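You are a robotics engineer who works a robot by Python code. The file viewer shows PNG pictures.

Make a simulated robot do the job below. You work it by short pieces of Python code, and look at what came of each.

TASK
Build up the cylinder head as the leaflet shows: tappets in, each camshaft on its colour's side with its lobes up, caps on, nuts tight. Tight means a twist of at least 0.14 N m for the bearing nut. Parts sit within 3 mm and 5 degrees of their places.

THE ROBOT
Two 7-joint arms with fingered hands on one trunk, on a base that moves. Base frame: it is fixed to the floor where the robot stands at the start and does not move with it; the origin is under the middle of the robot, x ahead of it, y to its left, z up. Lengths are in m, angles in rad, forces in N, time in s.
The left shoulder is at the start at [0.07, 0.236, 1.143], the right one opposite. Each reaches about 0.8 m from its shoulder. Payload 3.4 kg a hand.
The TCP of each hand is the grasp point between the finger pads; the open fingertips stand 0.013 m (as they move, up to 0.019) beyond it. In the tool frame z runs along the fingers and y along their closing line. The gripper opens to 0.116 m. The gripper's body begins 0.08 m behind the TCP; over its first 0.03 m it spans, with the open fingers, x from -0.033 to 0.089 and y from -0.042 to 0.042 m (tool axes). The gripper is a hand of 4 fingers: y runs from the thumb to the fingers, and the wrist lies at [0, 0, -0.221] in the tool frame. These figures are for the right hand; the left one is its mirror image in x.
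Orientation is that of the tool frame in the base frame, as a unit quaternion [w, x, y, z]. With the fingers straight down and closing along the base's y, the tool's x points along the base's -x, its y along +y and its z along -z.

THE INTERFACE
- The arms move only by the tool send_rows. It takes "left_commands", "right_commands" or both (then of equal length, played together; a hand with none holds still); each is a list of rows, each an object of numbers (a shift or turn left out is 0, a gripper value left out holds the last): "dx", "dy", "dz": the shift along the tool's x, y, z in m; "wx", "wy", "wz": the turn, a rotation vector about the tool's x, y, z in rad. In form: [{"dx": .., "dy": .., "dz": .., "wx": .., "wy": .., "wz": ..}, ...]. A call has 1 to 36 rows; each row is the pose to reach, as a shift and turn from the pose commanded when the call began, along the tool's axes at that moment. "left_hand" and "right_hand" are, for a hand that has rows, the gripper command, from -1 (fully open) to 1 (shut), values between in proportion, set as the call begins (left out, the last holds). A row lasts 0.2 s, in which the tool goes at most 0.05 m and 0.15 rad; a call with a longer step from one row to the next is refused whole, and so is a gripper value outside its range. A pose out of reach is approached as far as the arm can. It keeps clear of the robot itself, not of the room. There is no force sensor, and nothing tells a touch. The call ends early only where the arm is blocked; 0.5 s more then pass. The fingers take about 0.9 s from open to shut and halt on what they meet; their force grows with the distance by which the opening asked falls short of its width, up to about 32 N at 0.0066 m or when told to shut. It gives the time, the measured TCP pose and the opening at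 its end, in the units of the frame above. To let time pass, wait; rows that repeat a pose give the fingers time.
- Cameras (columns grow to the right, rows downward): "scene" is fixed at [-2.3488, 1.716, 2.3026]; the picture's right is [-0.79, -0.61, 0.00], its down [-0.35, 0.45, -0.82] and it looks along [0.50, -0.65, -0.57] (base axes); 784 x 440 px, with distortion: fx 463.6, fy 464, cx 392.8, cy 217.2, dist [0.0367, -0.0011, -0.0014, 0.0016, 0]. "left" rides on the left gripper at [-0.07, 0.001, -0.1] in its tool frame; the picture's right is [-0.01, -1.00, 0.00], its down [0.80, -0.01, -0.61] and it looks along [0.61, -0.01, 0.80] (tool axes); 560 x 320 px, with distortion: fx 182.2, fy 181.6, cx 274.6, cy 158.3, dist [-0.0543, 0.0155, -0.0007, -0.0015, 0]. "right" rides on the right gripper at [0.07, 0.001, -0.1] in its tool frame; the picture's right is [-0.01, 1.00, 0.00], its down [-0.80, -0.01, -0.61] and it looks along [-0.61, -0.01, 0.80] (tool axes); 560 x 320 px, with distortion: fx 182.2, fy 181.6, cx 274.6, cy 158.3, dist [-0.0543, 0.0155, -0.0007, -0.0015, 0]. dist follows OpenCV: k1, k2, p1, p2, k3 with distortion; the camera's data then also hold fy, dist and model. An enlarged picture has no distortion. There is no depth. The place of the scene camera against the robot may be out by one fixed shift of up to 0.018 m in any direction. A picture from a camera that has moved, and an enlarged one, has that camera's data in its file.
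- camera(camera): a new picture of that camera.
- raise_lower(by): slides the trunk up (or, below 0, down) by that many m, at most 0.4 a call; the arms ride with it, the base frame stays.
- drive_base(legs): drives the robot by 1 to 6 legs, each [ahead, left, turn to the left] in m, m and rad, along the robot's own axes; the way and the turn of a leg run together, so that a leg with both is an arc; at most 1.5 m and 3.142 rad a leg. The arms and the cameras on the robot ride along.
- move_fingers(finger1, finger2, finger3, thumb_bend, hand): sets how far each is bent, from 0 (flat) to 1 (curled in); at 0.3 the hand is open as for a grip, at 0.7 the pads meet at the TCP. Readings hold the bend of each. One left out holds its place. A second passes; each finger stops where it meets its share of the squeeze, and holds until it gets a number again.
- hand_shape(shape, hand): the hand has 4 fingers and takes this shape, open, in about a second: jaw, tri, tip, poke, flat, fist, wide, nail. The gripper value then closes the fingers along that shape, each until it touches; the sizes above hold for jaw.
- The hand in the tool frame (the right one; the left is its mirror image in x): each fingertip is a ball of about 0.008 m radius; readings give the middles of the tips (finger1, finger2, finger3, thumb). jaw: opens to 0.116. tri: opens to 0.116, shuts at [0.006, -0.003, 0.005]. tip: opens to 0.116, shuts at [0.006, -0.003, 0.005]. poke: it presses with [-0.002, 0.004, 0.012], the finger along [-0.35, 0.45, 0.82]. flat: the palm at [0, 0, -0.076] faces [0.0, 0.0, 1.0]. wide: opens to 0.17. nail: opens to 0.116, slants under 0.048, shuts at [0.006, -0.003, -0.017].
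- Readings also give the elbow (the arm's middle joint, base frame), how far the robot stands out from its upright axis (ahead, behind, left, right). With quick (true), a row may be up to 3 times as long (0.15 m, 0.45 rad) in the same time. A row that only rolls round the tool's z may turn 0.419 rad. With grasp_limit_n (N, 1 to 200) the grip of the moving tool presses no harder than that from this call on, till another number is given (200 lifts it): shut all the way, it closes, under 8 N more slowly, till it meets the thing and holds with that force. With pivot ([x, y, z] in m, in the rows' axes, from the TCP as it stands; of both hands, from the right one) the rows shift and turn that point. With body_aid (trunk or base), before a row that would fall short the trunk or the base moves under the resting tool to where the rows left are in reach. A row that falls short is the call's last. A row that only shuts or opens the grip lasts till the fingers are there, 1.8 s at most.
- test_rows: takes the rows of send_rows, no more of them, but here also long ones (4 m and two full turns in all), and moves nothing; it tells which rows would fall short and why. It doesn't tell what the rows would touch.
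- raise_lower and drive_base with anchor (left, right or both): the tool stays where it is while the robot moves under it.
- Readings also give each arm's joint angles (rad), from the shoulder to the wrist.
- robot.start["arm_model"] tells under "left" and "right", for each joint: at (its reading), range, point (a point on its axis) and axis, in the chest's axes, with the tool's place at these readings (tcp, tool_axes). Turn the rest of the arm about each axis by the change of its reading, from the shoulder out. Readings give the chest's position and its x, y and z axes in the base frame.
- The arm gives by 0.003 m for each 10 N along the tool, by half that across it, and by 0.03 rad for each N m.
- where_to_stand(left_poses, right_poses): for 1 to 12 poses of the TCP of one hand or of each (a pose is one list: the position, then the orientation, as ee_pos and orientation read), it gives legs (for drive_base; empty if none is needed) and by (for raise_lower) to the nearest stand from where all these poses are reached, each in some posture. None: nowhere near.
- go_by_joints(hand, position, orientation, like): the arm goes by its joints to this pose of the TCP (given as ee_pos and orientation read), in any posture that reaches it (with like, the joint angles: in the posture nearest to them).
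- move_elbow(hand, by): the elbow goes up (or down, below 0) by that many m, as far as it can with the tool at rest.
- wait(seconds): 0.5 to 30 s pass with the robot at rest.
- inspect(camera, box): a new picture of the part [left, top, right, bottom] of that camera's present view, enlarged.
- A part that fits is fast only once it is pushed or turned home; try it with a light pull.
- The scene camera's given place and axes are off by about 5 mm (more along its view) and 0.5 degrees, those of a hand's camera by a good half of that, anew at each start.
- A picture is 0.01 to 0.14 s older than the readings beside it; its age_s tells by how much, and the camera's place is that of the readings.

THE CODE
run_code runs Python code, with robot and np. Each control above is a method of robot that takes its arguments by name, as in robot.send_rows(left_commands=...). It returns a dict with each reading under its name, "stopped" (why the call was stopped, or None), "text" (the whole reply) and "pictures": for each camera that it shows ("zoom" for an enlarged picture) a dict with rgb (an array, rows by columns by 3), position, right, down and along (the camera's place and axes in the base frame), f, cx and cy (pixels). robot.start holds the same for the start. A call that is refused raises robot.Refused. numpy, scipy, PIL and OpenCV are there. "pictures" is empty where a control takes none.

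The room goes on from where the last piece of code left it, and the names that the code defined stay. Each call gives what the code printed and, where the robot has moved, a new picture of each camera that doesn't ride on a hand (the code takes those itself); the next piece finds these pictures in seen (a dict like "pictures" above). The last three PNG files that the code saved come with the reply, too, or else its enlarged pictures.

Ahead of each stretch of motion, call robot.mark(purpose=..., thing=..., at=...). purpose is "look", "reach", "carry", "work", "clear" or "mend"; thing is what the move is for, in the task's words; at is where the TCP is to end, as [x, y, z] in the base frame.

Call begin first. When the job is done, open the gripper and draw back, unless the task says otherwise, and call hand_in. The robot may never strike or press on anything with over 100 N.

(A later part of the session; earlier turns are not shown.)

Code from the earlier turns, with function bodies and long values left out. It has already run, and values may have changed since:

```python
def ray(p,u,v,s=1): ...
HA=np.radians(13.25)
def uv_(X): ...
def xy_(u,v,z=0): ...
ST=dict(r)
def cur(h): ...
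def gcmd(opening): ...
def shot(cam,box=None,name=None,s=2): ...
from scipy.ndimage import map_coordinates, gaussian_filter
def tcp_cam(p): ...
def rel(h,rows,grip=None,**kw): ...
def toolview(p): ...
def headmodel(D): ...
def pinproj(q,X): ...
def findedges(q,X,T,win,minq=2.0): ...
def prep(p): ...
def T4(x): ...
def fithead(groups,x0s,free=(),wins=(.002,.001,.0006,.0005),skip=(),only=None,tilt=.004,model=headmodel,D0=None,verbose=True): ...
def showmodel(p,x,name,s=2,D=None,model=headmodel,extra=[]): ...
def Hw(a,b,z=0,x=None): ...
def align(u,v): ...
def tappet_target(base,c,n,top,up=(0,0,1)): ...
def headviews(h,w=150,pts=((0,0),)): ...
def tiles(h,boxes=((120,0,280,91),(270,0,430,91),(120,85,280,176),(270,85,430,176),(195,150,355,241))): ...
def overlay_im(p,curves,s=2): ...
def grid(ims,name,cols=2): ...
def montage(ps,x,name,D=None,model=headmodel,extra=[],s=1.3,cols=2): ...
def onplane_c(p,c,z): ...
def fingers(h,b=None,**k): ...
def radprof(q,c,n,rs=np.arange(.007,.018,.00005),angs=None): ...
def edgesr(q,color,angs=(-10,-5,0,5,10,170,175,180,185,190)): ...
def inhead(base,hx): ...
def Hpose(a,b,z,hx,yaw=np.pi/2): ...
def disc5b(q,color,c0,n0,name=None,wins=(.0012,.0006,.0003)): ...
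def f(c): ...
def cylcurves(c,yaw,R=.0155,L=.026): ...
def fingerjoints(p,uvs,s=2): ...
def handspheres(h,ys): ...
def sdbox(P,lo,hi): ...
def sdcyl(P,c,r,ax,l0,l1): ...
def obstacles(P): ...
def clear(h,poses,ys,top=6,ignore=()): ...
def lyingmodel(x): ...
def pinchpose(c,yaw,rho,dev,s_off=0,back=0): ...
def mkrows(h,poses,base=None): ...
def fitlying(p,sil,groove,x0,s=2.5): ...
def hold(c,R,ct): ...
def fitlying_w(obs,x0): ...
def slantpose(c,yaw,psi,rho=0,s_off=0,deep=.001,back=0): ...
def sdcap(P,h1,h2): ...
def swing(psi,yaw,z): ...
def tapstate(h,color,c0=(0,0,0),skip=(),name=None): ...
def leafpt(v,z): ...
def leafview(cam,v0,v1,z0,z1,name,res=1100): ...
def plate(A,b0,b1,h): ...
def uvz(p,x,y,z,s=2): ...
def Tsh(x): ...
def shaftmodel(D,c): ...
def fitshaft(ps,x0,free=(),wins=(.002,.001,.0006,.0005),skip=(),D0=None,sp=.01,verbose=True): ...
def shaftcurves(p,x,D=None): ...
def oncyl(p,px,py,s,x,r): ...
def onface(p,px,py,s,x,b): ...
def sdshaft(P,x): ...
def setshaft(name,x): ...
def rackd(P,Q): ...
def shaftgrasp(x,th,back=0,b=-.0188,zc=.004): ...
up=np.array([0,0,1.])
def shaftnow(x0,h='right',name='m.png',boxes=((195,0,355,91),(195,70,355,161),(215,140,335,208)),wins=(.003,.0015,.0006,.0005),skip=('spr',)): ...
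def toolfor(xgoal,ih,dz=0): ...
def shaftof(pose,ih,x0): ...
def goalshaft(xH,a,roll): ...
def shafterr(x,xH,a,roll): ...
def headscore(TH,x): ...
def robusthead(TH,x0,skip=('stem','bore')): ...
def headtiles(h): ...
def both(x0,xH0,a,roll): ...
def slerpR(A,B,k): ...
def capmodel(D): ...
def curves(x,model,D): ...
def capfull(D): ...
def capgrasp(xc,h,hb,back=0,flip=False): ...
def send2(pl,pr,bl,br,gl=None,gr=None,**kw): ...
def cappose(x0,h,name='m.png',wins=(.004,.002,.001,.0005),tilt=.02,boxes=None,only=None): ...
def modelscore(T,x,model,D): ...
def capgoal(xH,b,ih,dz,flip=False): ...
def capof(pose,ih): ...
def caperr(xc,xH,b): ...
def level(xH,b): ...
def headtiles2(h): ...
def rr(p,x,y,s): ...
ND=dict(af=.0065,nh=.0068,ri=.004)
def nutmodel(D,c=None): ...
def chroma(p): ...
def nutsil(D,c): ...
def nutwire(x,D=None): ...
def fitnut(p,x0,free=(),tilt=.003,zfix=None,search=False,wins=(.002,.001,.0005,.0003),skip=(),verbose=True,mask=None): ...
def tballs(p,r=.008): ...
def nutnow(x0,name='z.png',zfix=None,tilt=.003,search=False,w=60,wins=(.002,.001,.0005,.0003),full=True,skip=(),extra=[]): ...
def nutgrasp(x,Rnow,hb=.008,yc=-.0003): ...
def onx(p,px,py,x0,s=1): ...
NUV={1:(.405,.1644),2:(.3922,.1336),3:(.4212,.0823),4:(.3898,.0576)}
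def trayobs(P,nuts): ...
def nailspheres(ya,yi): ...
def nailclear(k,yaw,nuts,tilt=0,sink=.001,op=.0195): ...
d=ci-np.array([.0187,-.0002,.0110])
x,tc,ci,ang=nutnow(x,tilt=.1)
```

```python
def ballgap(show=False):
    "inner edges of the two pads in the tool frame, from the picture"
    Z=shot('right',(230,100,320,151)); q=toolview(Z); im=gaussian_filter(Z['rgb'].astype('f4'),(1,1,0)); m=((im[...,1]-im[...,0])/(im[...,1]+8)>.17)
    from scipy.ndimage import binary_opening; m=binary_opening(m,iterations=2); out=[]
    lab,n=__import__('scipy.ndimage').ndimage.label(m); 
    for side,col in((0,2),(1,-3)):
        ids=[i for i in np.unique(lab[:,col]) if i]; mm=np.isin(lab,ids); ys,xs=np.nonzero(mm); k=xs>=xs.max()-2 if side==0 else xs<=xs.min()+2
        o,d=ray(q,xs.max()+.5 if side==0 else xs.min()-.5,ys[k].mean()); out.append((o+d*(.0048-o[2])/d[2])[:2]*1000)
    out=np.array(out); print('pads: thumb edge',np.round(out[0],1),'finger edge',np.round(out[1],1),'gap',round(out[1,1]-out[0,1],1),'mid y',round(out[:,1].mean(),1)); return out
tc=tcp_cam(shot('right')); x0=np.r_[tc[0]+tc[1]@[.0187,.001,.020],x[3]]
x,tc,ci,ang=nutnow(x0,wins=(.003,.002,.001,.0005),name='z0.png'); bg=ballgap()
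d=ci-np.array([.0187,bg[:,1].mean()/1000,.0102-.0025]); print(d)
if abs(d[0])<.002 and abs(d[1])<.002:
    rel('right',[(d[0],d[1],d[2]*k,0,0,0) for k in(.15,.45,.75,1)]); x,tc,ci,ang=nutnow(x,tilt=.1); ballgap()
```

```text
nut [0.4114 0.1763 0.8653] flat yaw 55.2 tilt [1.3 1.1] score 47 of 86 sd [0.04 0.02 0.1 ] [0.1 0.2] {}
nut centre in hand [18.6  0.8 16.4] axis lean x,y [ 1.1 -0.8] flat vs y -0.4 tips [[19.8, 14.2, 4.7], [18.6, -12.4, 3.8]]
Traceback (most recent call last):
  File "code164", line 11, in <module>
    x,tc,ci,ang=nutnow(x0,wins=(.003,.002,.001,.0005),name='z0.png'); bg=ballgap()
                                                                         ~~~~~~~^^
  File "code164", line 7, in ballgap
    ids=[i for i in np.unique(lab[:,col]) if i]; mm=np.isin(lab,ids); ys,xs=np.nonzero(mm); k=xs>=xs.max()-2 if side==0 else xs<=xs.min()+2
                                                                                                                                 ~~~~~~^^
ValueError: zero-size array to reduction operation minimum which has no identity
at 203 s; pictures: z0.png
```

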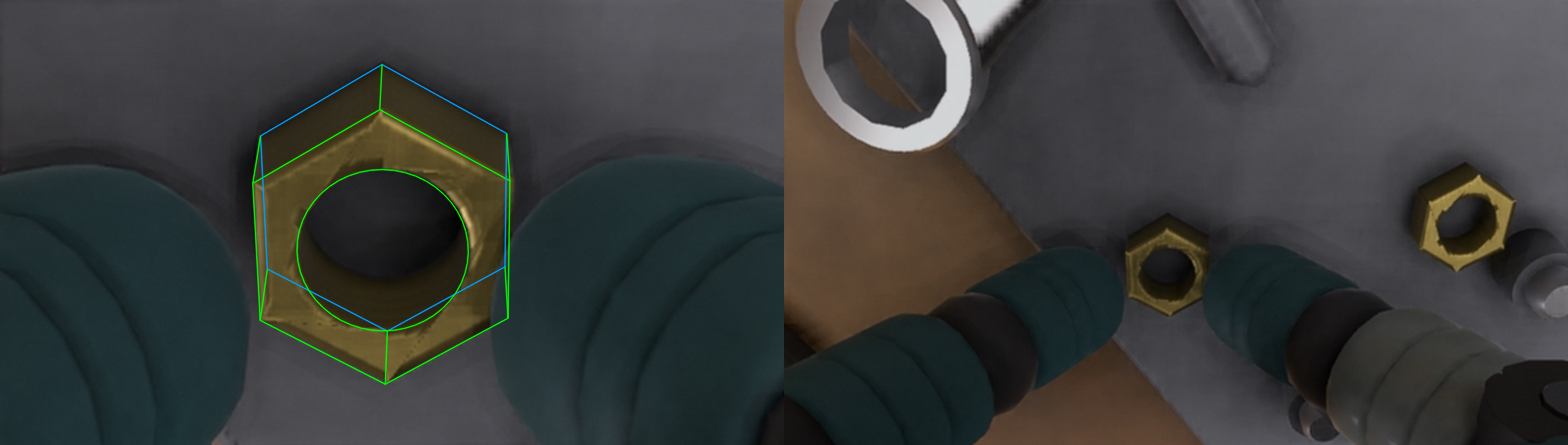

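```python
from scipy import ndimage as ndi
def ballgap():
    "inner edges of the two pads in the tool frame, from the picture"
    Z=shot('right',(230,100,320,151)); q=toolview(Z); im=gaussian_filter(Z['rgb'].astype('f4'),(1,1,0)); m=ndi.binary_opening((im[...,1]-im[...,0])/(im[...,1]+8)>.15,iterations=2); out=[]
    lab,n=ndi.label(m); big=sorted(range(1,n+1),key=lambda i:-(lab==i).sum())[:2]; big.sort(key=lambda i:np.nonzero(lab==i)[1].mean())
    for side,i in enumerate(big):
        ys,xs=np.nonzero(lab==i); k=xs>=xs.max()-2 if side==0 else xs<=xs.min()+2
        o,d=ray(q,xs.max()+.5 if side==0 else xs.min()-.5,ys[k].mean()); out.append((o+d*(.0048-o[2])/d[2])[:2]*1000)
    out=np.array(out); print('pads: thumb edge',np.round(out[0],1),'finger edge',np.round(out[1],1),'gap',round(out[1,1]-out[0,1],1),'mid y',round(out[:,1].mean(),1)); return out
bg=ballgap(); d=ci/1-np.array([.0186,bg[:,1].mean()/1000,.0102-.0025]); print(d)
if abs(d[0])<.002 and abs(d[1])<.002:
    rel('right',[(d[0],d[1],d[2]*k,0,0,0) for k in(.15,.45,.75,1)]); x,tc,ci,ang=nutnow(x,tilt=.1); ballgap()
```

```text
pads: thumb edge [18.4 -5.7] finger edge [18.6  6.1] gap 11.8 mid y 0.2
[-0.      0.0006  0.0087]
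nut [0.4131 0.1752 0.8658] flat yaw 54.9 tilt [1.4 0.4] score 50 of 86 sd [0.03 0.02 0.08] [0.1 0.2] {}
nut centre in hand [19.9 -0.   9.5] axis lean x,y [ 1.4 -0. ] flat vs y -0.2 tips [[19.8, 14.2, 4.7], [19.3, -14.3, 4.0]]
pads: thumb edge [18.  -5.9] finger edge [18.7  5.9] gap 11.8 mid y -0.0
at 204 s; pictures: scene, z.png
```

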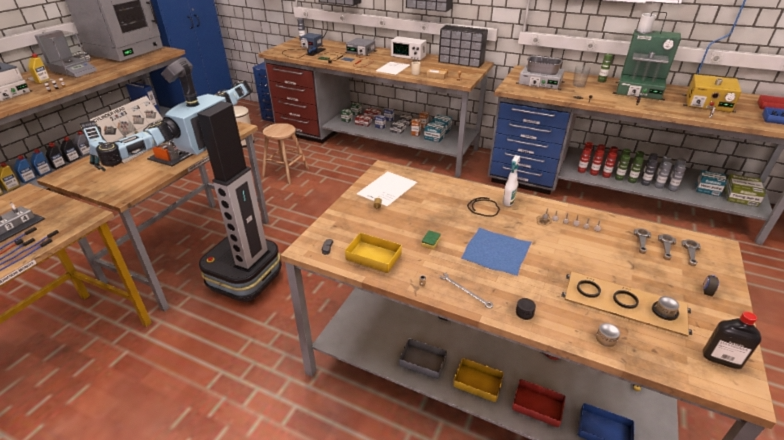

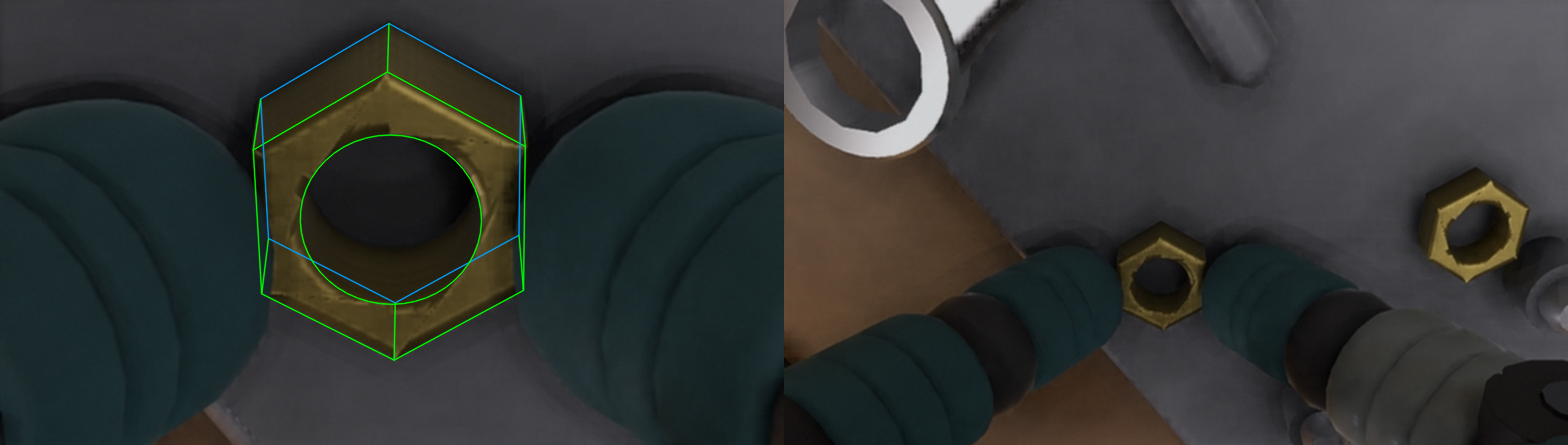

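```python
robot.mark(purpose='carry',thing='first bearing nut',at=[float(a) for a in Hw(.064,.062,.065)])
rel('right',[(0,0,-.003,0,0,0),(0,0,-.007,0,0,0),(0,0,-.012,0,0,0)])
def nutfrom(ci,xyaw): tc=tcp_cam(shot('right')); return np.r_[tc[0]+tc[1]@(ci+[0,0,ND['nh']/2]),xyaw]
x,tc,ci,ang=nutnow(nutfrom(ci,x[3]),tilt=.1,wins=(.003,.002,.001,.0005)); ballgap()
```

```text
nut [0.4107 0.1776 0.8708] flat yaw 57.1 tilt [ 2.  -3.1] score 13 of 86 sd [0.17 0.09 0.4 ] [0.8 0.6] {}
nut centre in hand [16.  -0.5 15.1] axis lean x,y [1.9 3.3] flat vs y -2.2 tips [[19.8, 14.2, 4.7], [19.2, -14.2, 5.2]]
pads: thumb edge [18.3 -6.6] finger edge [18.7  6.1] gap 12.7 mid y -0.3
at 205 s; pictures: scene, z.png
```

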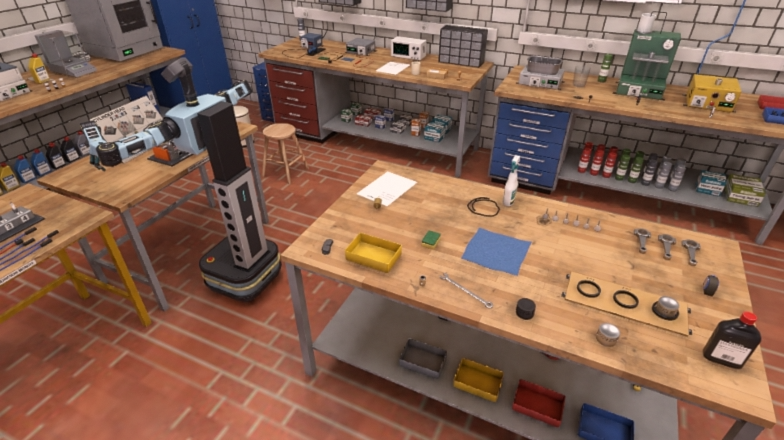

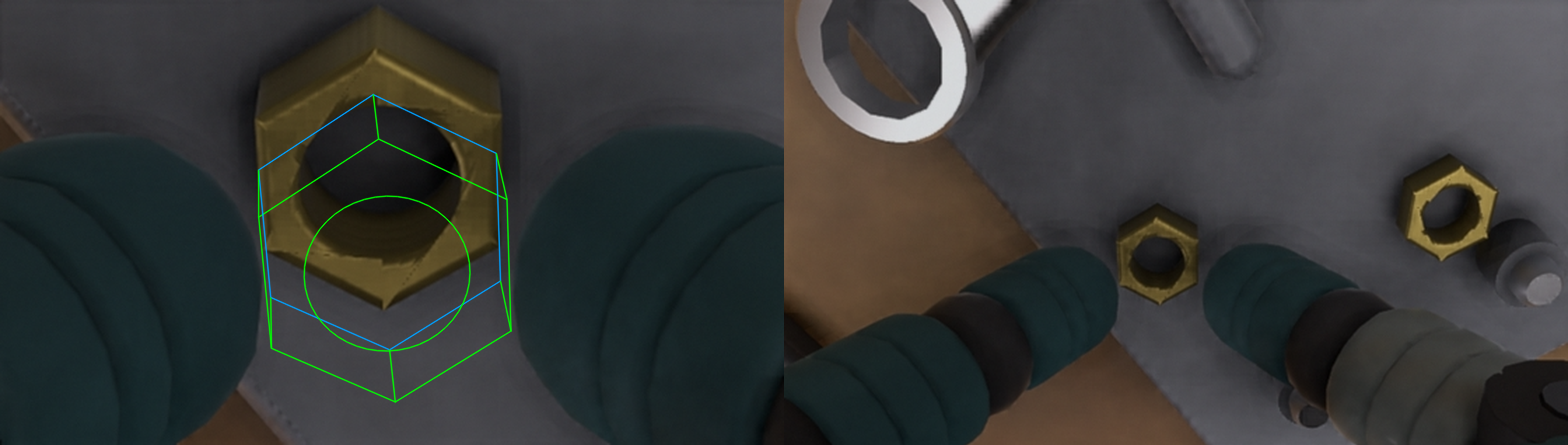

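```python
robot.mark(purpose='mend',thing='first bearing nut',at=[float(a) for a in tc[0]-.011*up])
x,tc,ci,ang=nutnow(np.r_[xy_(.413,.1754,.8655),HA+np.radians(55)],zfix=(.8656,.0005),wins=(.003,.002,.001,.0005),name=None)
d=ci-np.array([.0181,-.0003,.0102-.002]); print(d)
rel('right',[(d[0],d[1],d[2]*k,0,0,0) for k in(.3,.7,1)],grasp_limit_n=200); x,tc,ci,ang=nutnow(x,tilt=.1,name='z0.png'); ballgap()
fingers('right',finger1=.675,thumb_bend=.676)
x,tc,ci,ang=nutnow(x,tilt=.1); ballgap()
```

```text
nut [0.4131 0.1759 0.8657] flat yaw 54.8 tilt [ 1.4 -0. ] score 45 of 86 sd [0.04 0.02 0.11] [0.1 0.1] {}
nut centre in hand [18.9 -0.7 20.2] axis lean x,y [1.2 0.3] flat vs y -0.0 tips [[19.8, 14.2, 4.7], [19.2, -14.2, 5.2]]
[ 0.0008 -0.0004  0.012 ]
nut [0.4114 0.1767 0.8655] flat yaw 55.3 tilt [1.5 0.6] score 53 of 86 sd [0.04 0.02 0.08] [0.1 0.2] {}
nut centre in hand [17.5 -0.2 10. ] axis lean x,y [ 1.4 -0.3] flat vs y -0.5 tips [[19.8, 14.2, 4.7], [19.2, -14.2, 5.2]]
pads: thumb edge [18.4 -6.5] finger edge [18.7  6. ] gap 12.5 mid y -0.3
right [0.7, 0.67, 0.67, 0.63] [[0.019, 0.0088, 0.003], [-0.0183, 0.0196, -0.0172], [-0.0186, -0.0194, -0.0179], [0.0192, -0.0146, 0.0031]] 0.0088 207.3
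Traceback (most recent call last):
  File "code167", line 6, in <module>
    x,tc,ci,ang=nutnow(x,tilt=.1); ballgap()
                ~~~~~~^^^^^^^^^^^
  File "code150", line 2, in nutnow
    p0=shot('right'); Z=shot('right',boxat('right',np.array(x0[:3])+[0,0,.003],w=w,p0=p0)); x=fitnut(Z,x0,zfix=zfix,tilt=tilt,search=search,wins=wins,skip=skip)
                                                                                              ~~~~~~^^^^^^^^^^^^^^^^^^^^^^^^^^^^^^^^^^^^^^^^^^^^^^^^^^^^^^^^^^^^
  File "code146", line 37, in fitnut
    sc,x,D,n,s=best; sd=np.sqrt(np.diag(np.linalg.pinv(s.jac.T@s.jac)))
    ^^^^^^^^^^
TypeError: cannot unpack non-iterable NoneType object
at 207 s; pictures: scene, z0.png
```

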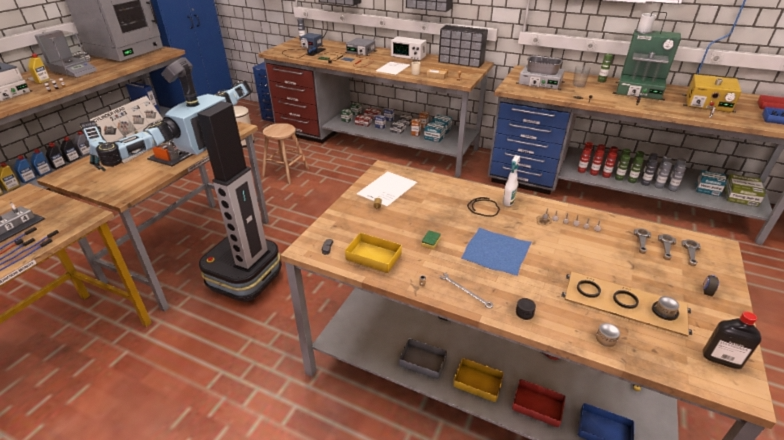

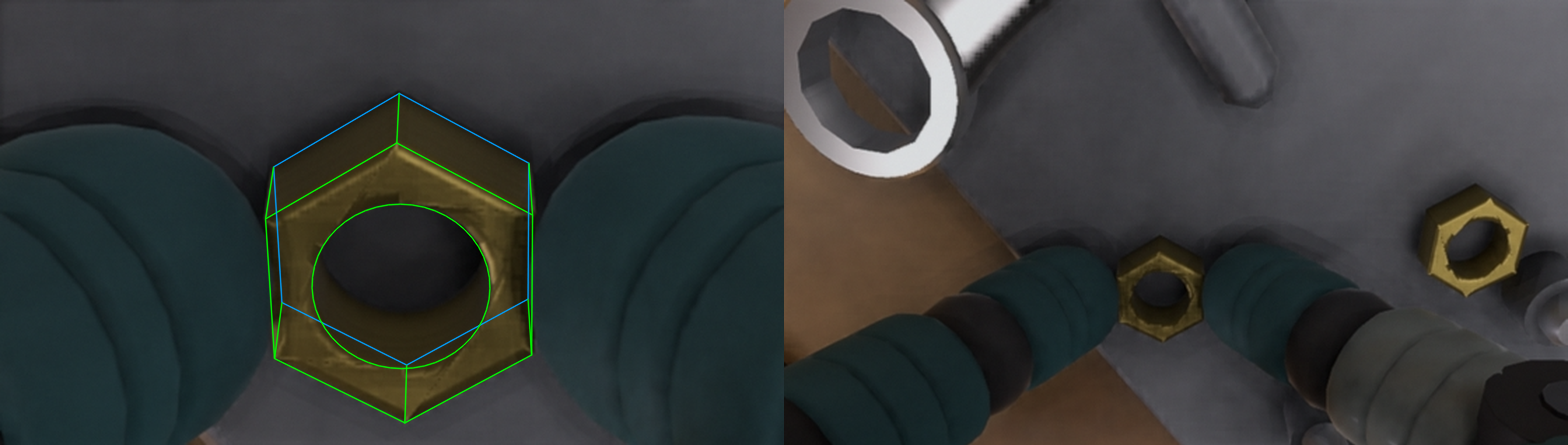

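```python
W=shot('right',(185,55,365,158),'w1.png',2.2); W=shot('right',(235,100,305,145),'w2.png',2)
```

```text
at 207 s; pictures: w1.png, w2.png
```

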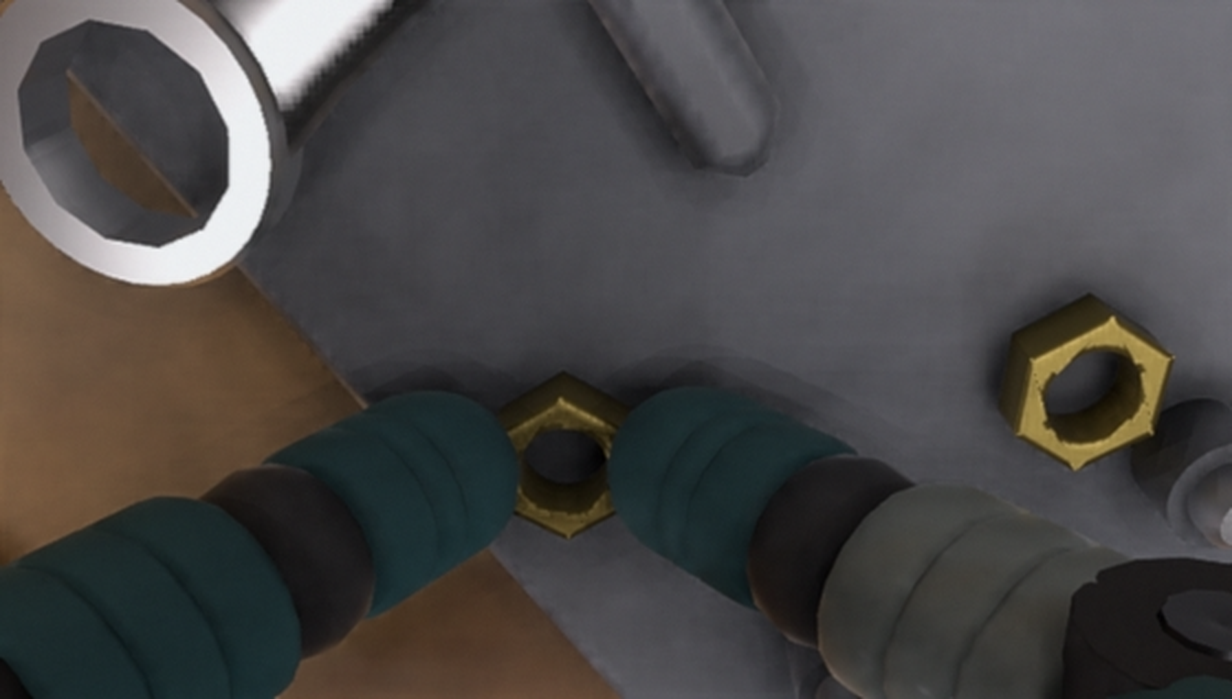

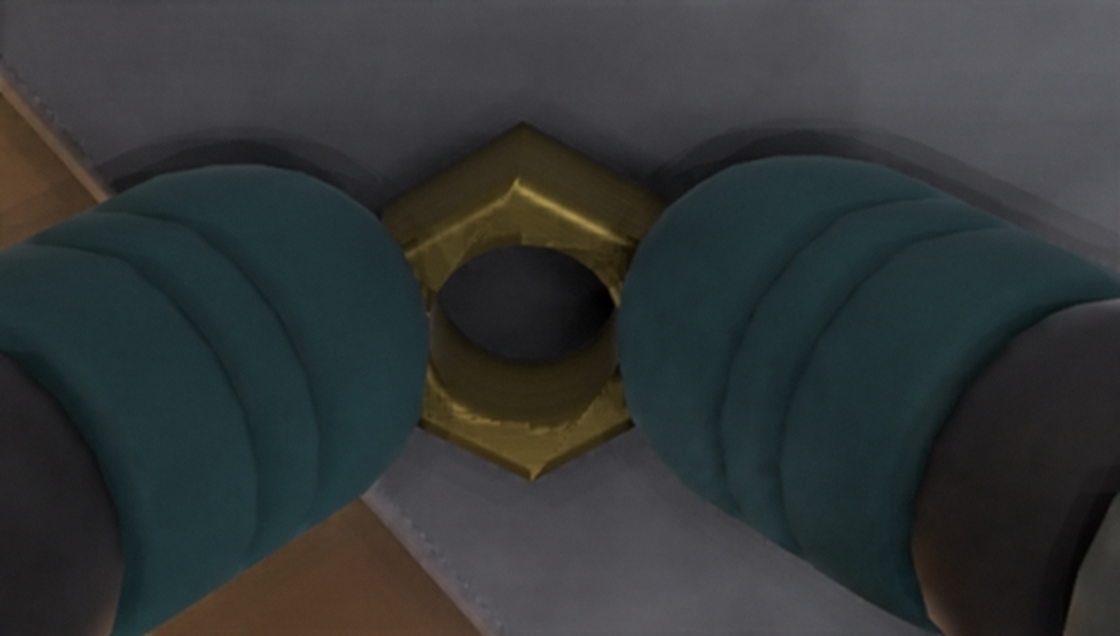

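```python
x,tc,ci,ang=nutnow(nutfrom(np.array([.0178,-.003,.010]),x[3]),tilt=.1,name=None); ballgap()
robot.mark(purpose='carry',thing='first bearing nut',at=[float(a) for a in Hw(.064,.062,.065)])
rel('right',[(0,0,-.004,0,0,0),(0,0,-.012,0,0,0)]); print(ST['right_fingertips'])
W=shot('right',(185,55,365,158),'w1.png',2.2)
x,tc,ci,ang=nutnow(nutfrom(ci,x[3]),tilt=.1,wins=(.003,.002,.001,.0005)); ballgap()
```

```text
nut [0.4145 0.1777 0.8647] flat yaw 55.3 tilt [1.4 0.3] score 45 of 86 sd [0.04 0.03 0.09] [0.1 0.3] {}
nut centre in hand [17.6 -2.9  8.8] axis lean x,y [ 1.4 -0.1] flat vs y -0.5 tips [[19.0, 8.8, 3.0], [19.2, -14.6, 3.1]]
pads: thumb edge [17.7 -7.3] finger edge [18.1  1.3] gap 8.6 mid y -3.0
[[0.0192, 0.013, 0.0046], [-0.0183, 0.0196, -0.0172], [-0.0186, -0.0194, -0.0179], [0.0191, -0.0122, 0.0029]]
nut [0.4143 0.1796 0.875 ] flat yaw 54.3 tilt [-3.4 -0.2] score 13 of 86 sd [0.18 0.07 0.45] [0.2 1.4] {}
nut centre in hand [17.1 -4.5 11. ] axis lean x,y [-3.6  0.4] flat vs y 0.6 tips [[19.2, 13.0, 4.6], [19.1, -12.2, 2.9]]
pads: thumb edge [17.3 -4.9] finger edge [18.8  5.6] gap 10.5 mid y 0.3
at 208 s; pictures: scene, w1.png, z.png
```

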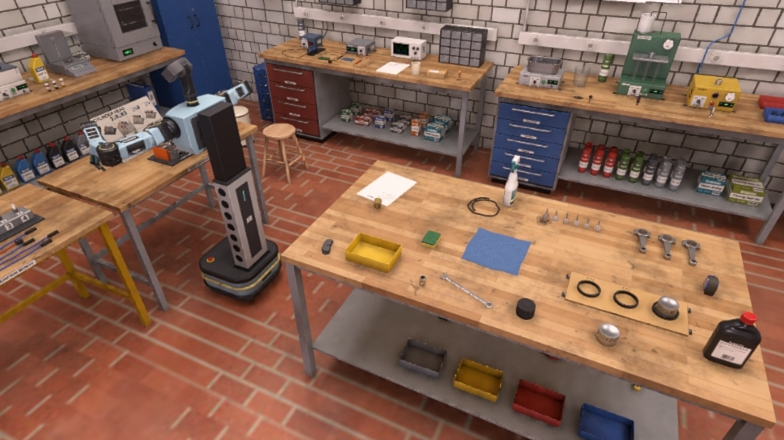

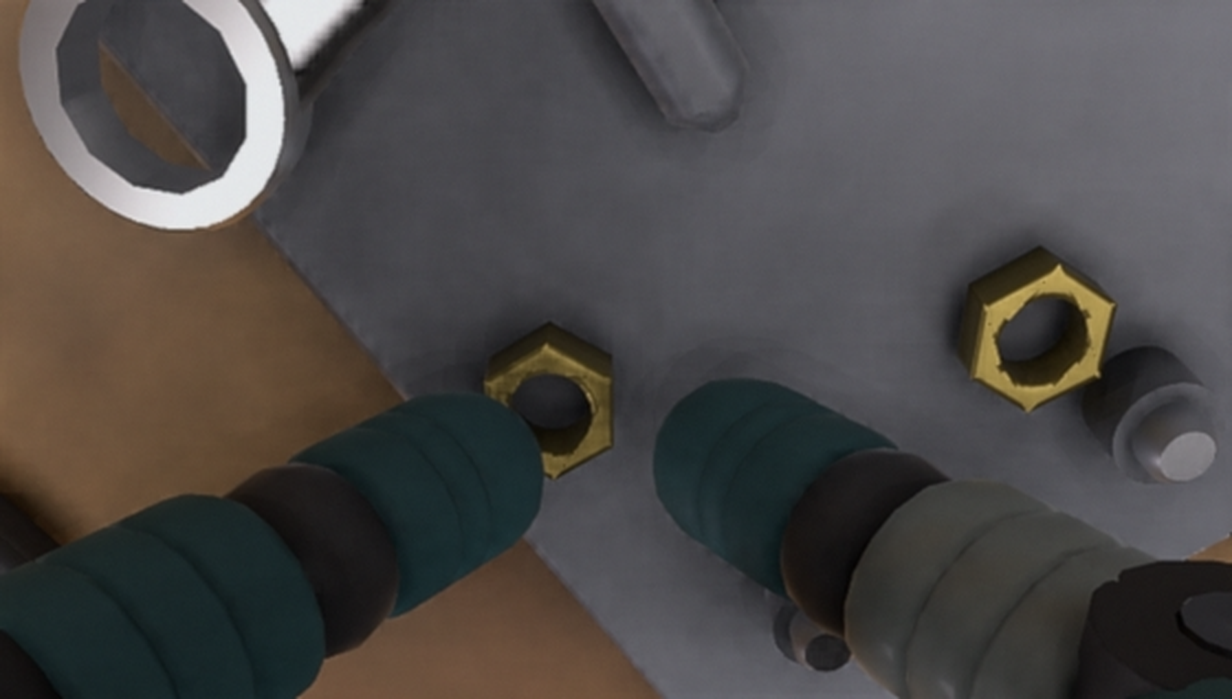

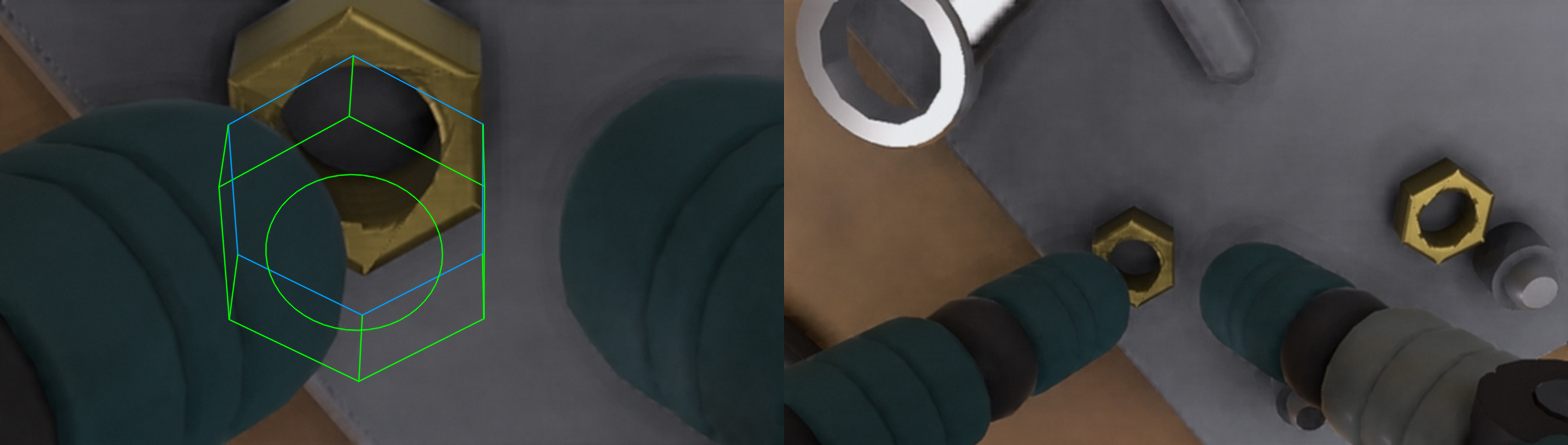

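```python
robot.mark(purpose='mend',thing='first bearing nut',at=[float(a) for a in tc[0]-.010*up])
fingers('right',finger1=.64,thumb_bend=.64)
x,tc,ci,ang=nutnow(np.r_[xy_(.415,.179,.8655),HA+np.radians(55)],zfix=(.8656,.0005),wins=(.003,.002,.001,.0005),name=None); bg=ballgap()
d=ci-np.array([.0185,bg[:,1].mean()/1000,.0107]); print(d)
rel('right',[(d[0],d[1],d[2]*k,0,0,0) for k in(.15,.6,.9,1)],grasp_limit_n=4); x,tc,ci,ang=nutnow(x); ballgap()
```

```text
right [0.64, 0.67, 0.67, 0.64] [[0.0195, 0.0163, 0.0048], [-0.0183, 0.0196, -0.0172], [-0.0186, -0.0194, -0.0179], [0.0193, -0.0164, 0.0048]] 0.0187 209.1
nut [0.4151 0.1792 0.8655] flat yaw 55.0 tilt [ 1.4 -0.2] score 52 of 86 sd [0.04 0.02 0.1 ] [0.1 0.1] {}
nut centre in hand [18.  -4.4 20.5] axis lean x,y [1.2 0.4] flat vs y -0.1 tips [[19.5, 16.3, 4.8], [19.3, -16.4, 4.8]]
pads: thumb edge [18.2 -9.2] finger edge [18.6  9.3] gap 18.4 mid y 0.0
[-0.0005 -0.0044  0.0098]
nut [0.4144 0.178  0.8652] flat yaw 54.8 tilt [ 1.7 -0.2] score 51 of 86 sd [0.05 0.03 0.11] [0.1 0.2] {}
nut centre in hand [18.7  1.4 10.7] axis lean x,y [1.6 0.5] flat vs y -0.0 tips [[19.5, 16.3, 4.8], [19.3, -16.4, 4.8]]
pads: thumb edge [18.8 -9.2] finger edge [18.8  9.3] gap 18.4 mid y 0.1
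at 210 s; pictures: scene, z.png
```

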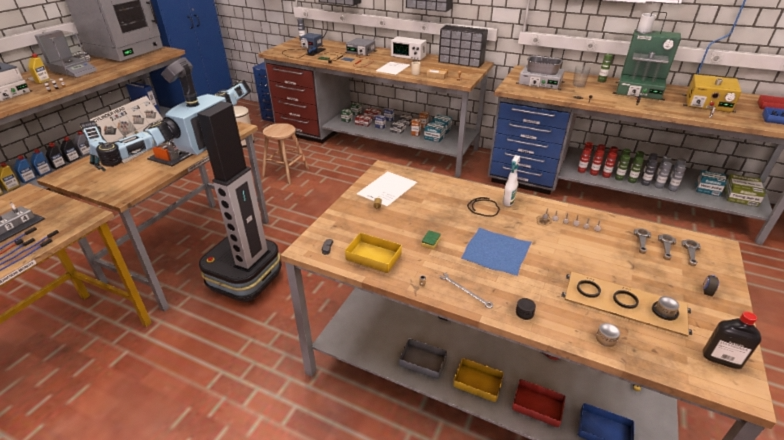

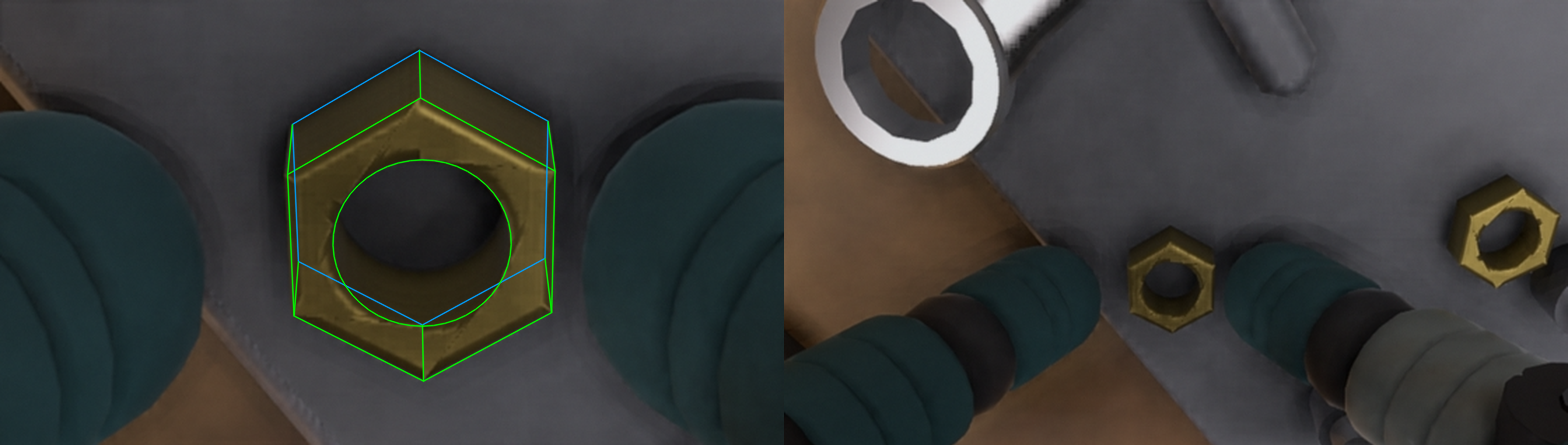

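```python
rel('right',[(0,.0012,.0002,0,0,0)],grasp_limit_n=4); x,tc,ci,ang=nutnow(x,name=None)
fingers('right',finger1=.69,thumb_bend=.69)
W=shot('right',(235,100,305,145),'w2.png',2); bg=ballgap()
x,tc,ci,ang=nutnow(nutfrom(np.r_[ci[0],bg[:,1].mean()/1000,ci[2]],x[3]),tilt=.1,name=None)
```

```text
nut [0.4137 0.1768 0.8651] flat yaw 54.9 tilt [ 1.5 -0.1] score 51 of 86 sd [0.04 0.02 0.1 ] [0.1 0.1] {}
nut centre in hand [19.   0.4  9.9] axis lean x,y [1.4 0.4] flat vs y -0.0 tips [[19.5, 16.3, 4.8], [19.3, -16.4, 4.8]]
right [0.64, 0.67, 0.67, 0.66] [[0.02, 0.0162, 0.004], [-0.0183, 0.0196, -0.0172], [-0.0186, -0.0194, -0.0179], [0.0187, -0.0131, 0.0043]] 0.0144 211.6
pads: thumb edge [18.3 -3.2] finger edge [19.   8.1] gap 11.3 mid y 2.5
nut [0.4121 0.1748 0.8645] flat yaw 55.3 tilt [1.5 0.6] score 47 of 86 sd [0.04 0.02 0.09] [0.1 0.3] {}
nut centre in hand [18.8  2.7 10.3] axis lean x,y [ 1.4 -0.3] flat vs y -0.5 tips [[20.0, 16.2, 4.0], [18.7, -13.1, 4.3]]
at 212 s; pictures: scene, w2.png
```

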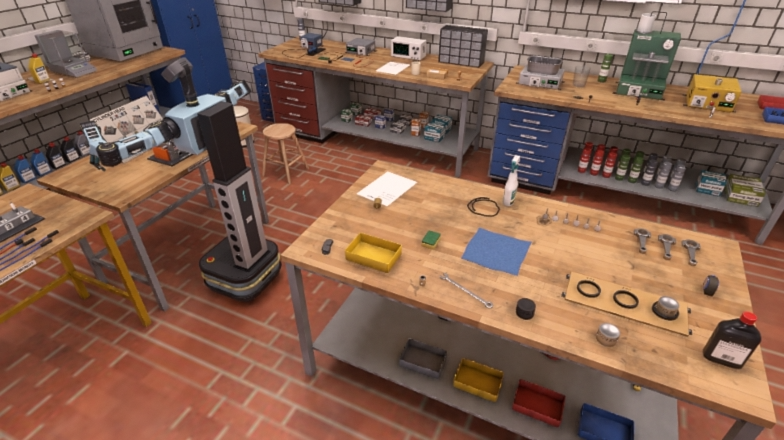

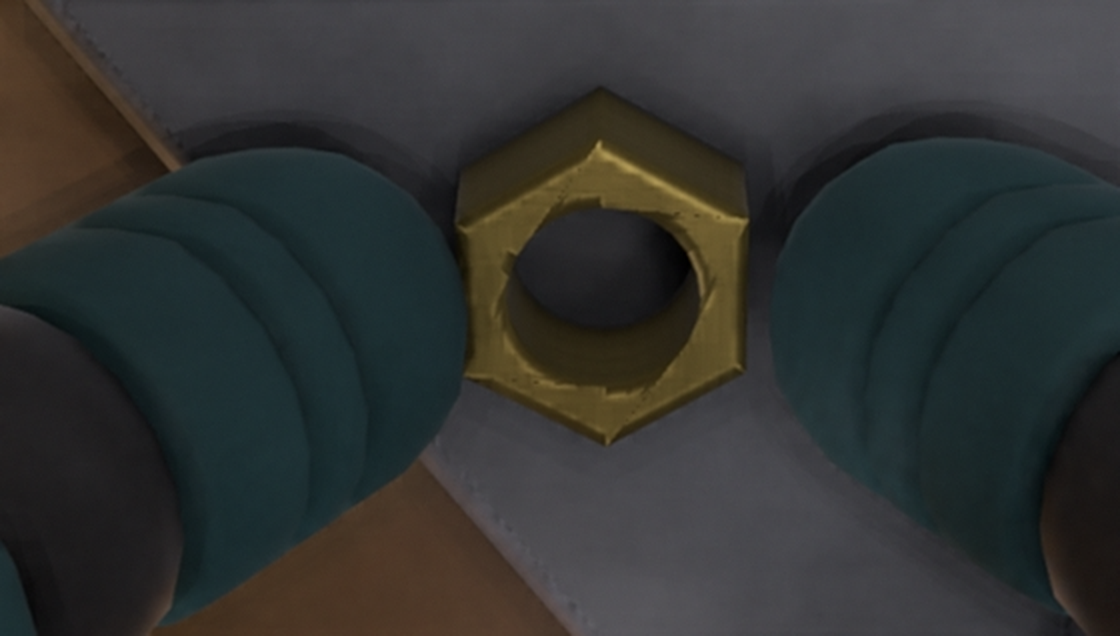

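```python
W=shot('right',(235,100,305,145),'w2.png',2); bg=ballgap()
x,tc,ci,ang=nutnow(nutfrom(np.r_[ci[0],bg[:,1].mean()/1000,ci[2]],x[3]),tilt=.1,name=None)
```

```text
pads: thumb edge [18.5 -2.9] finger edge [18.9  8.3] gap 11.2 mid y 2.7
nut [0.4122 0.1748 0.8646] flat yaw 55.4 tilt [1.5 0.5] score 46 of 86 sd [0.04 0.02 0.09] [0.1 0.3] {}
nut centre in hand [18.8  2.7 10.2] axis lean x,y [ 1.4 -0.2] flat vs y -0.5 tips [[20.0, 16.2, 4.0], [18.7, -13.1, 4.3]]
at 212 s; pictures: w2.png
```

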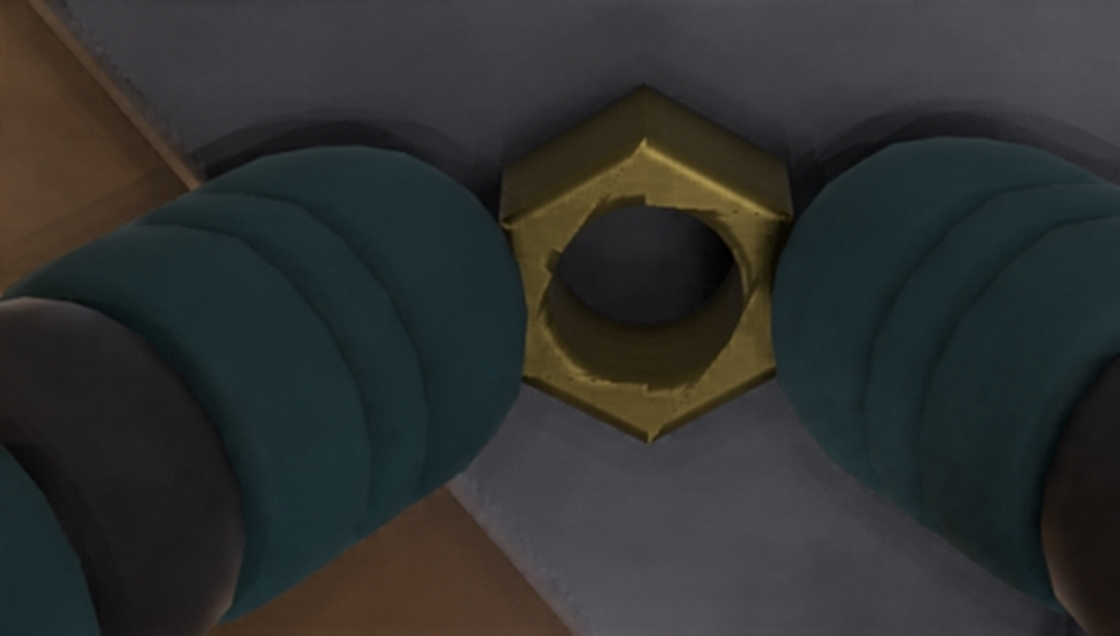

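```python
robot.mark(purpose='carry',thing='first bearing nut',at=[float(a) for a in Hw(.064,.062,.065)])
rel('right',[(0,0,-.002,0,0,0),(0,0,-.010,0,0,0)]); print(ST['right_fingertips'])
W=shot('right',(185,55,365,158),'w1.png',2.2); bg=ballgap()
x,tc,ci,ang=nutnow(nutfrom(np.r_[ci[0],bg[:,1].mean()/1000,ci[2]],x[3]),tilt=.1,wins=(.003,.002,.001,.0005))
```

```text
[[0.02, 0.0162, 0.004], [-0.0183, 0.0196, -0.0172], [-0.0186, -0.0194, -0.0179], [0.019, -0.0106, 0.0037]]
pads: thumb edge [18.4 -2.2] finger edge [18.8  7.9] gap 10.2 mid y 2.8
nut [0.4104 0.1751 0.8747] flat yaw 0.8 tilt [-4.6 -4.2] score 12 of 86 sd [0.13 0.05 0.29] [0.2 0.5] {}
nut centre in hand [18.8  4.7 10.5] axis lean x,y [-4.2  4.9] flat vs y -6.2 tips [[20.0, 16.2, 4.0], [19.0, -10.6, 3.7]]
at 213 s; pictures: scene, w1.png, z.png
```

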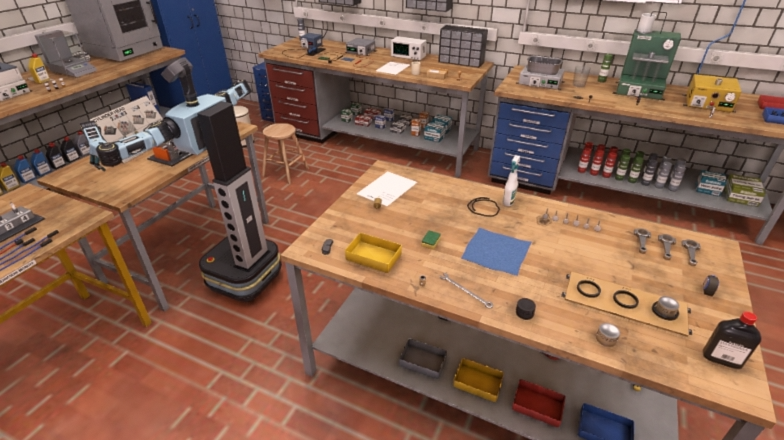

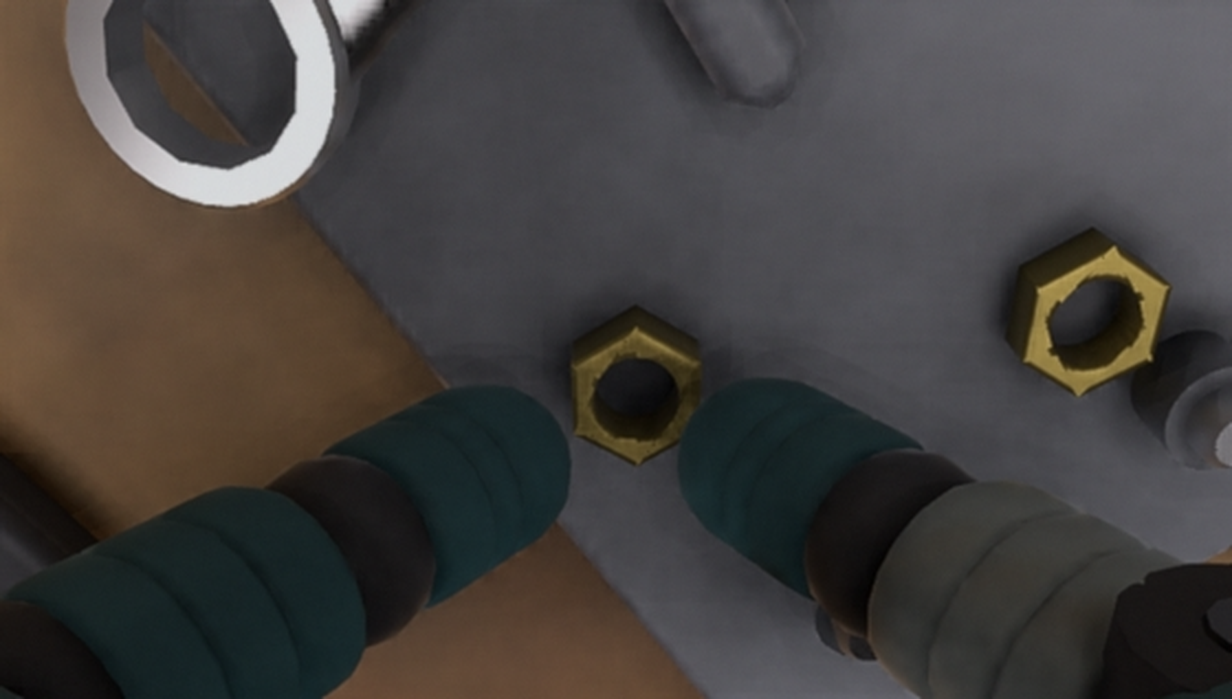

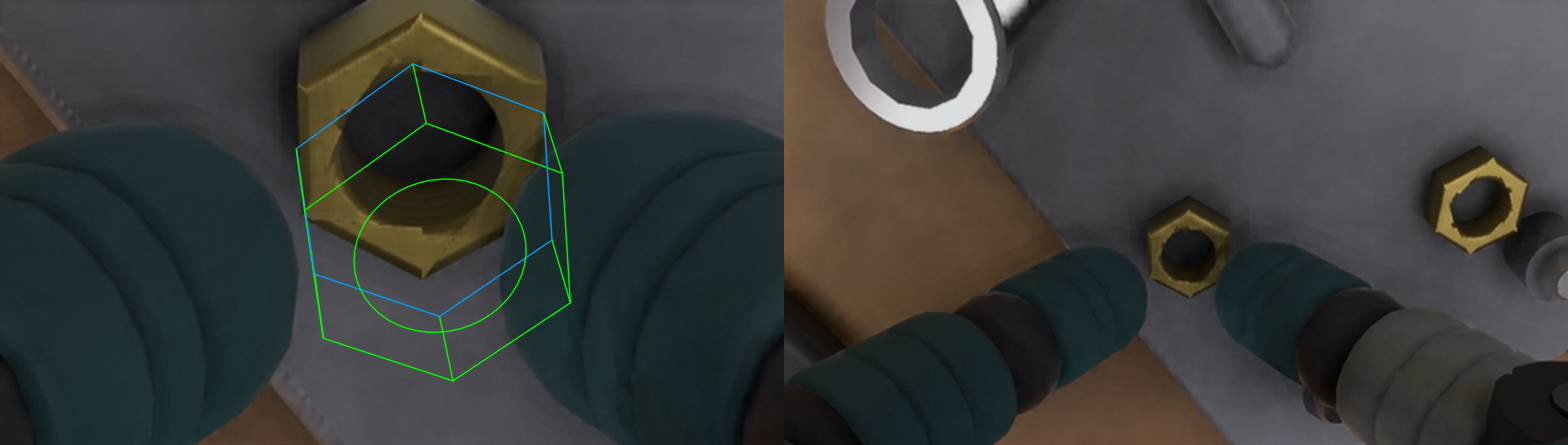

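```python
x,tc,ci,ang=nutnow(np.r_[xy_(.4122,.1748,.8655),HA+np.radians(55)],zfix=(.8656,.0005),wins=(.003,.002,.001,.0005),name=None)
NUV[1]=tuple(uv_(x[:3])[:2]); print(nailclear(1,145,[2,3,4],op=.0185),nailclear(1,145,[2,3,4],op=.0185,sink=.003))
robot.mark(purpose='mend',thing='first bearing nut',at=[float(a) for a in tc[0]-.03*up])
rel('right',[(0,0,0,0,0,0)],gcmd(.021),grasp_limit_n=200); print(ST['right_shape'],ST['right_fingertips'],ST['right_opening'])
W=shot('right',(165,65,385,191),'w1.png',2.2)
```

```text
nut [0.4115 0.1746 0.8657] flat yaw 54.8 tilt [1.1 0.3] score 46 of 86 sd [0.04 0.02 0.11] [0.1 0.2] {}
nut centre in hand [20.3  4.2 19.4] axis lean x,y [ 1.  -0.1] flat vs y -0.1 tips [[20.0, 16.2, 4.0], [19.0, -10.6, 3.7]]
[(0.5, 'peg1'), (2.4, 'peg2'), (4.3, 'nut2')] [(0.2, 'peg1'), (0.5, 'peg2'), (2.7, 'nut2')]
nail [[0.0191, 0.0182, -0.0175], [-0.0185, 0.0168, -0.0183], [-0.0197, -0.0168, -0.0174], [0.0189, -0.0188, -0.0167]] 0.0206
at 215 s; pictures: scene, w1.png
```

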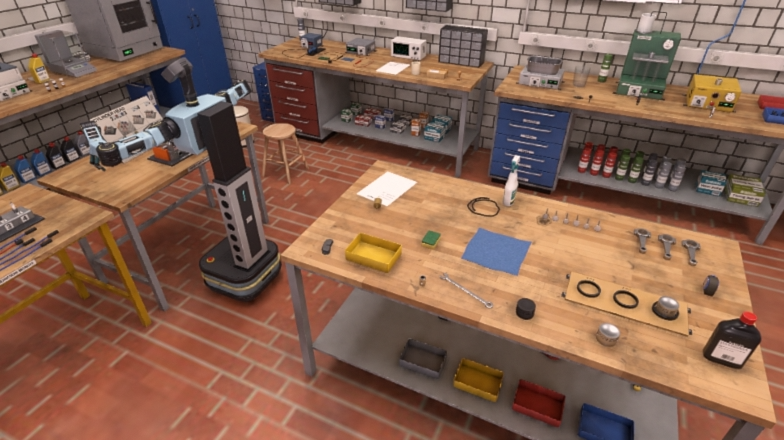

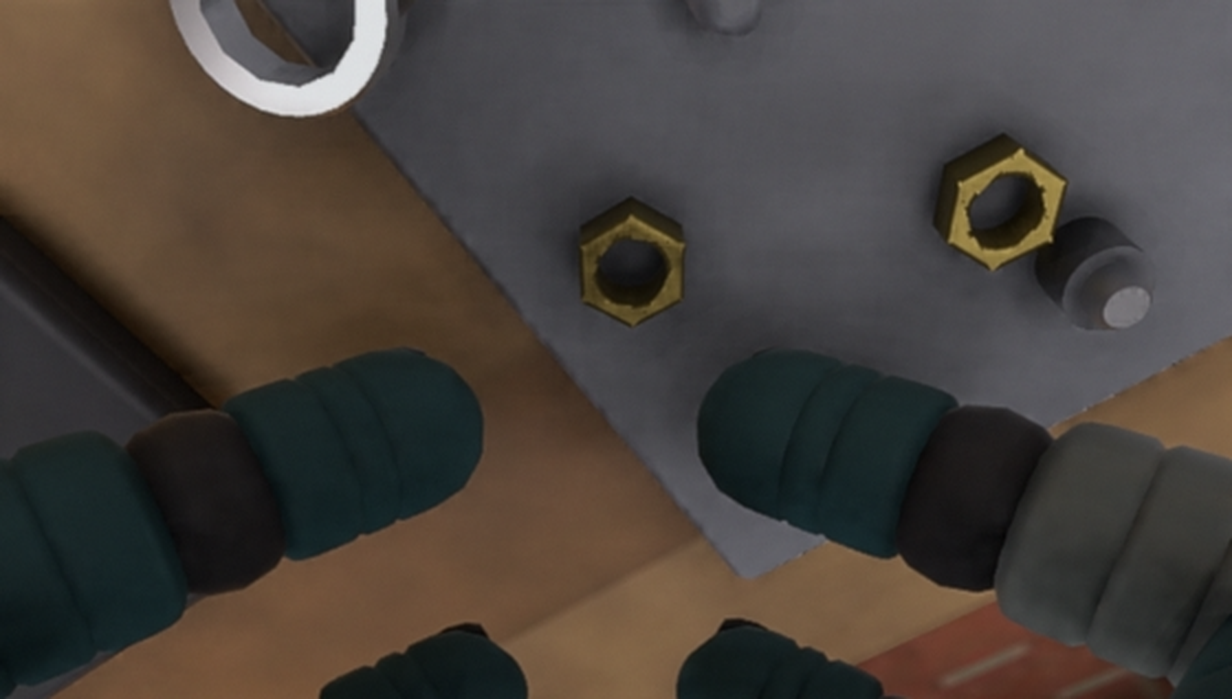

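```python
def ballgap(zb=.0048,box=(230,100,320,151)):
    Z=shot('right',box); q=toolview(Z); im=gaussian_filter(Z['rgb'].astype('f4'),(1,1,0)); m=ndi.binary_opening((im[...,1]-im[...,0])/(im[...,1]+8)>.15,iterations=2); out=[]
    lab,n=ndi.label(m); big=sorted(range(1,n+1),key=lambda i:-(lab==i).sum())[:2]; big.sort(key=lambda i:np.nonzero(lab==i)[1].mean())
    if len(big)<2: print('pads touch'); return np.zeros((2,2))
    for side,i in enumerate(big):
        ys,xs=np.nonzero(lab==i); k=xs>=xs.max()-2 if side==0 else xs<=xs.min()+2
        o,d=ray(q,xs.max()+.5 if side==0 else xs.min()-.5,ys[k].mean()); out.append((o+d*(zb-o[2])/d[2])[:2]*1000)
    out=np.array(out); print('pads: thumb edge',np.round(out[0],1),'finger edge',np.round(out[1],1),'gap',round(out[1,1]-out[0,1],1),'mid y',round(out[:,1].mean(),1)); return out
NB=(230,115,320,166)
bg=ballgap(-.0173,NB); x,tc,ci,ang=nutnow(x,zfix=(.8656,.0005),name=None)
d=ci-np.array([.0186,bg[:,1].mean()/1000-.0008,-.0120+.002]); print(d)
rel('right',[(d[0],d[1],d[2]*k,0,0,0) for k in(.25,.6,.88,1)]); x,tc,ci,ang=nutnow(x,w=72); bg=ballgap(-.0173,NB)
W=shot('right',(165,85,385,211),'w1.png',2.2)
```

```text
pads: thumb edge [ 18.2 -11.2] finger edge [18.4 10.2] gap 21.4 mid y -0.5
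nut [0.4114 0.1746 0.8653] flat yaw 54.8 tilt [ 1.4 -0.1] score 59 of 86 sd [0.04 0.02 0.1 ] [0.1 0.1] {}
nut centre in hand [20.   4.3 19.9] axis lean x,y [1.3 0.3] flat vs y -0.1 tips [[19.1, 18.2, -17.5], [18.9, -18.8, -16.7]]
[0.0014 0.0055 0.0299]
nut [0.4113 0.1748 0.8652] flat yaw 54.9 tilt [ 1.4 -0. ] score 50 of 86 sd [0.04 0.02 0.08] [0.1 0.1] {}
nut centre in hand [ 18.3  -1.7 -10.3] axis lean x,y [1.4 0.3] flat vs y -0.1 tips [[18.6, 17.4, -17.5], [18.9, -18.8, -16.7]]
pads: thumb edge [ 18.3 -11.3] finger edge [18.6 10.8] gap 22.1 mid y -0.2
at 216 s; pictures: scene, z.png, w1.png
```

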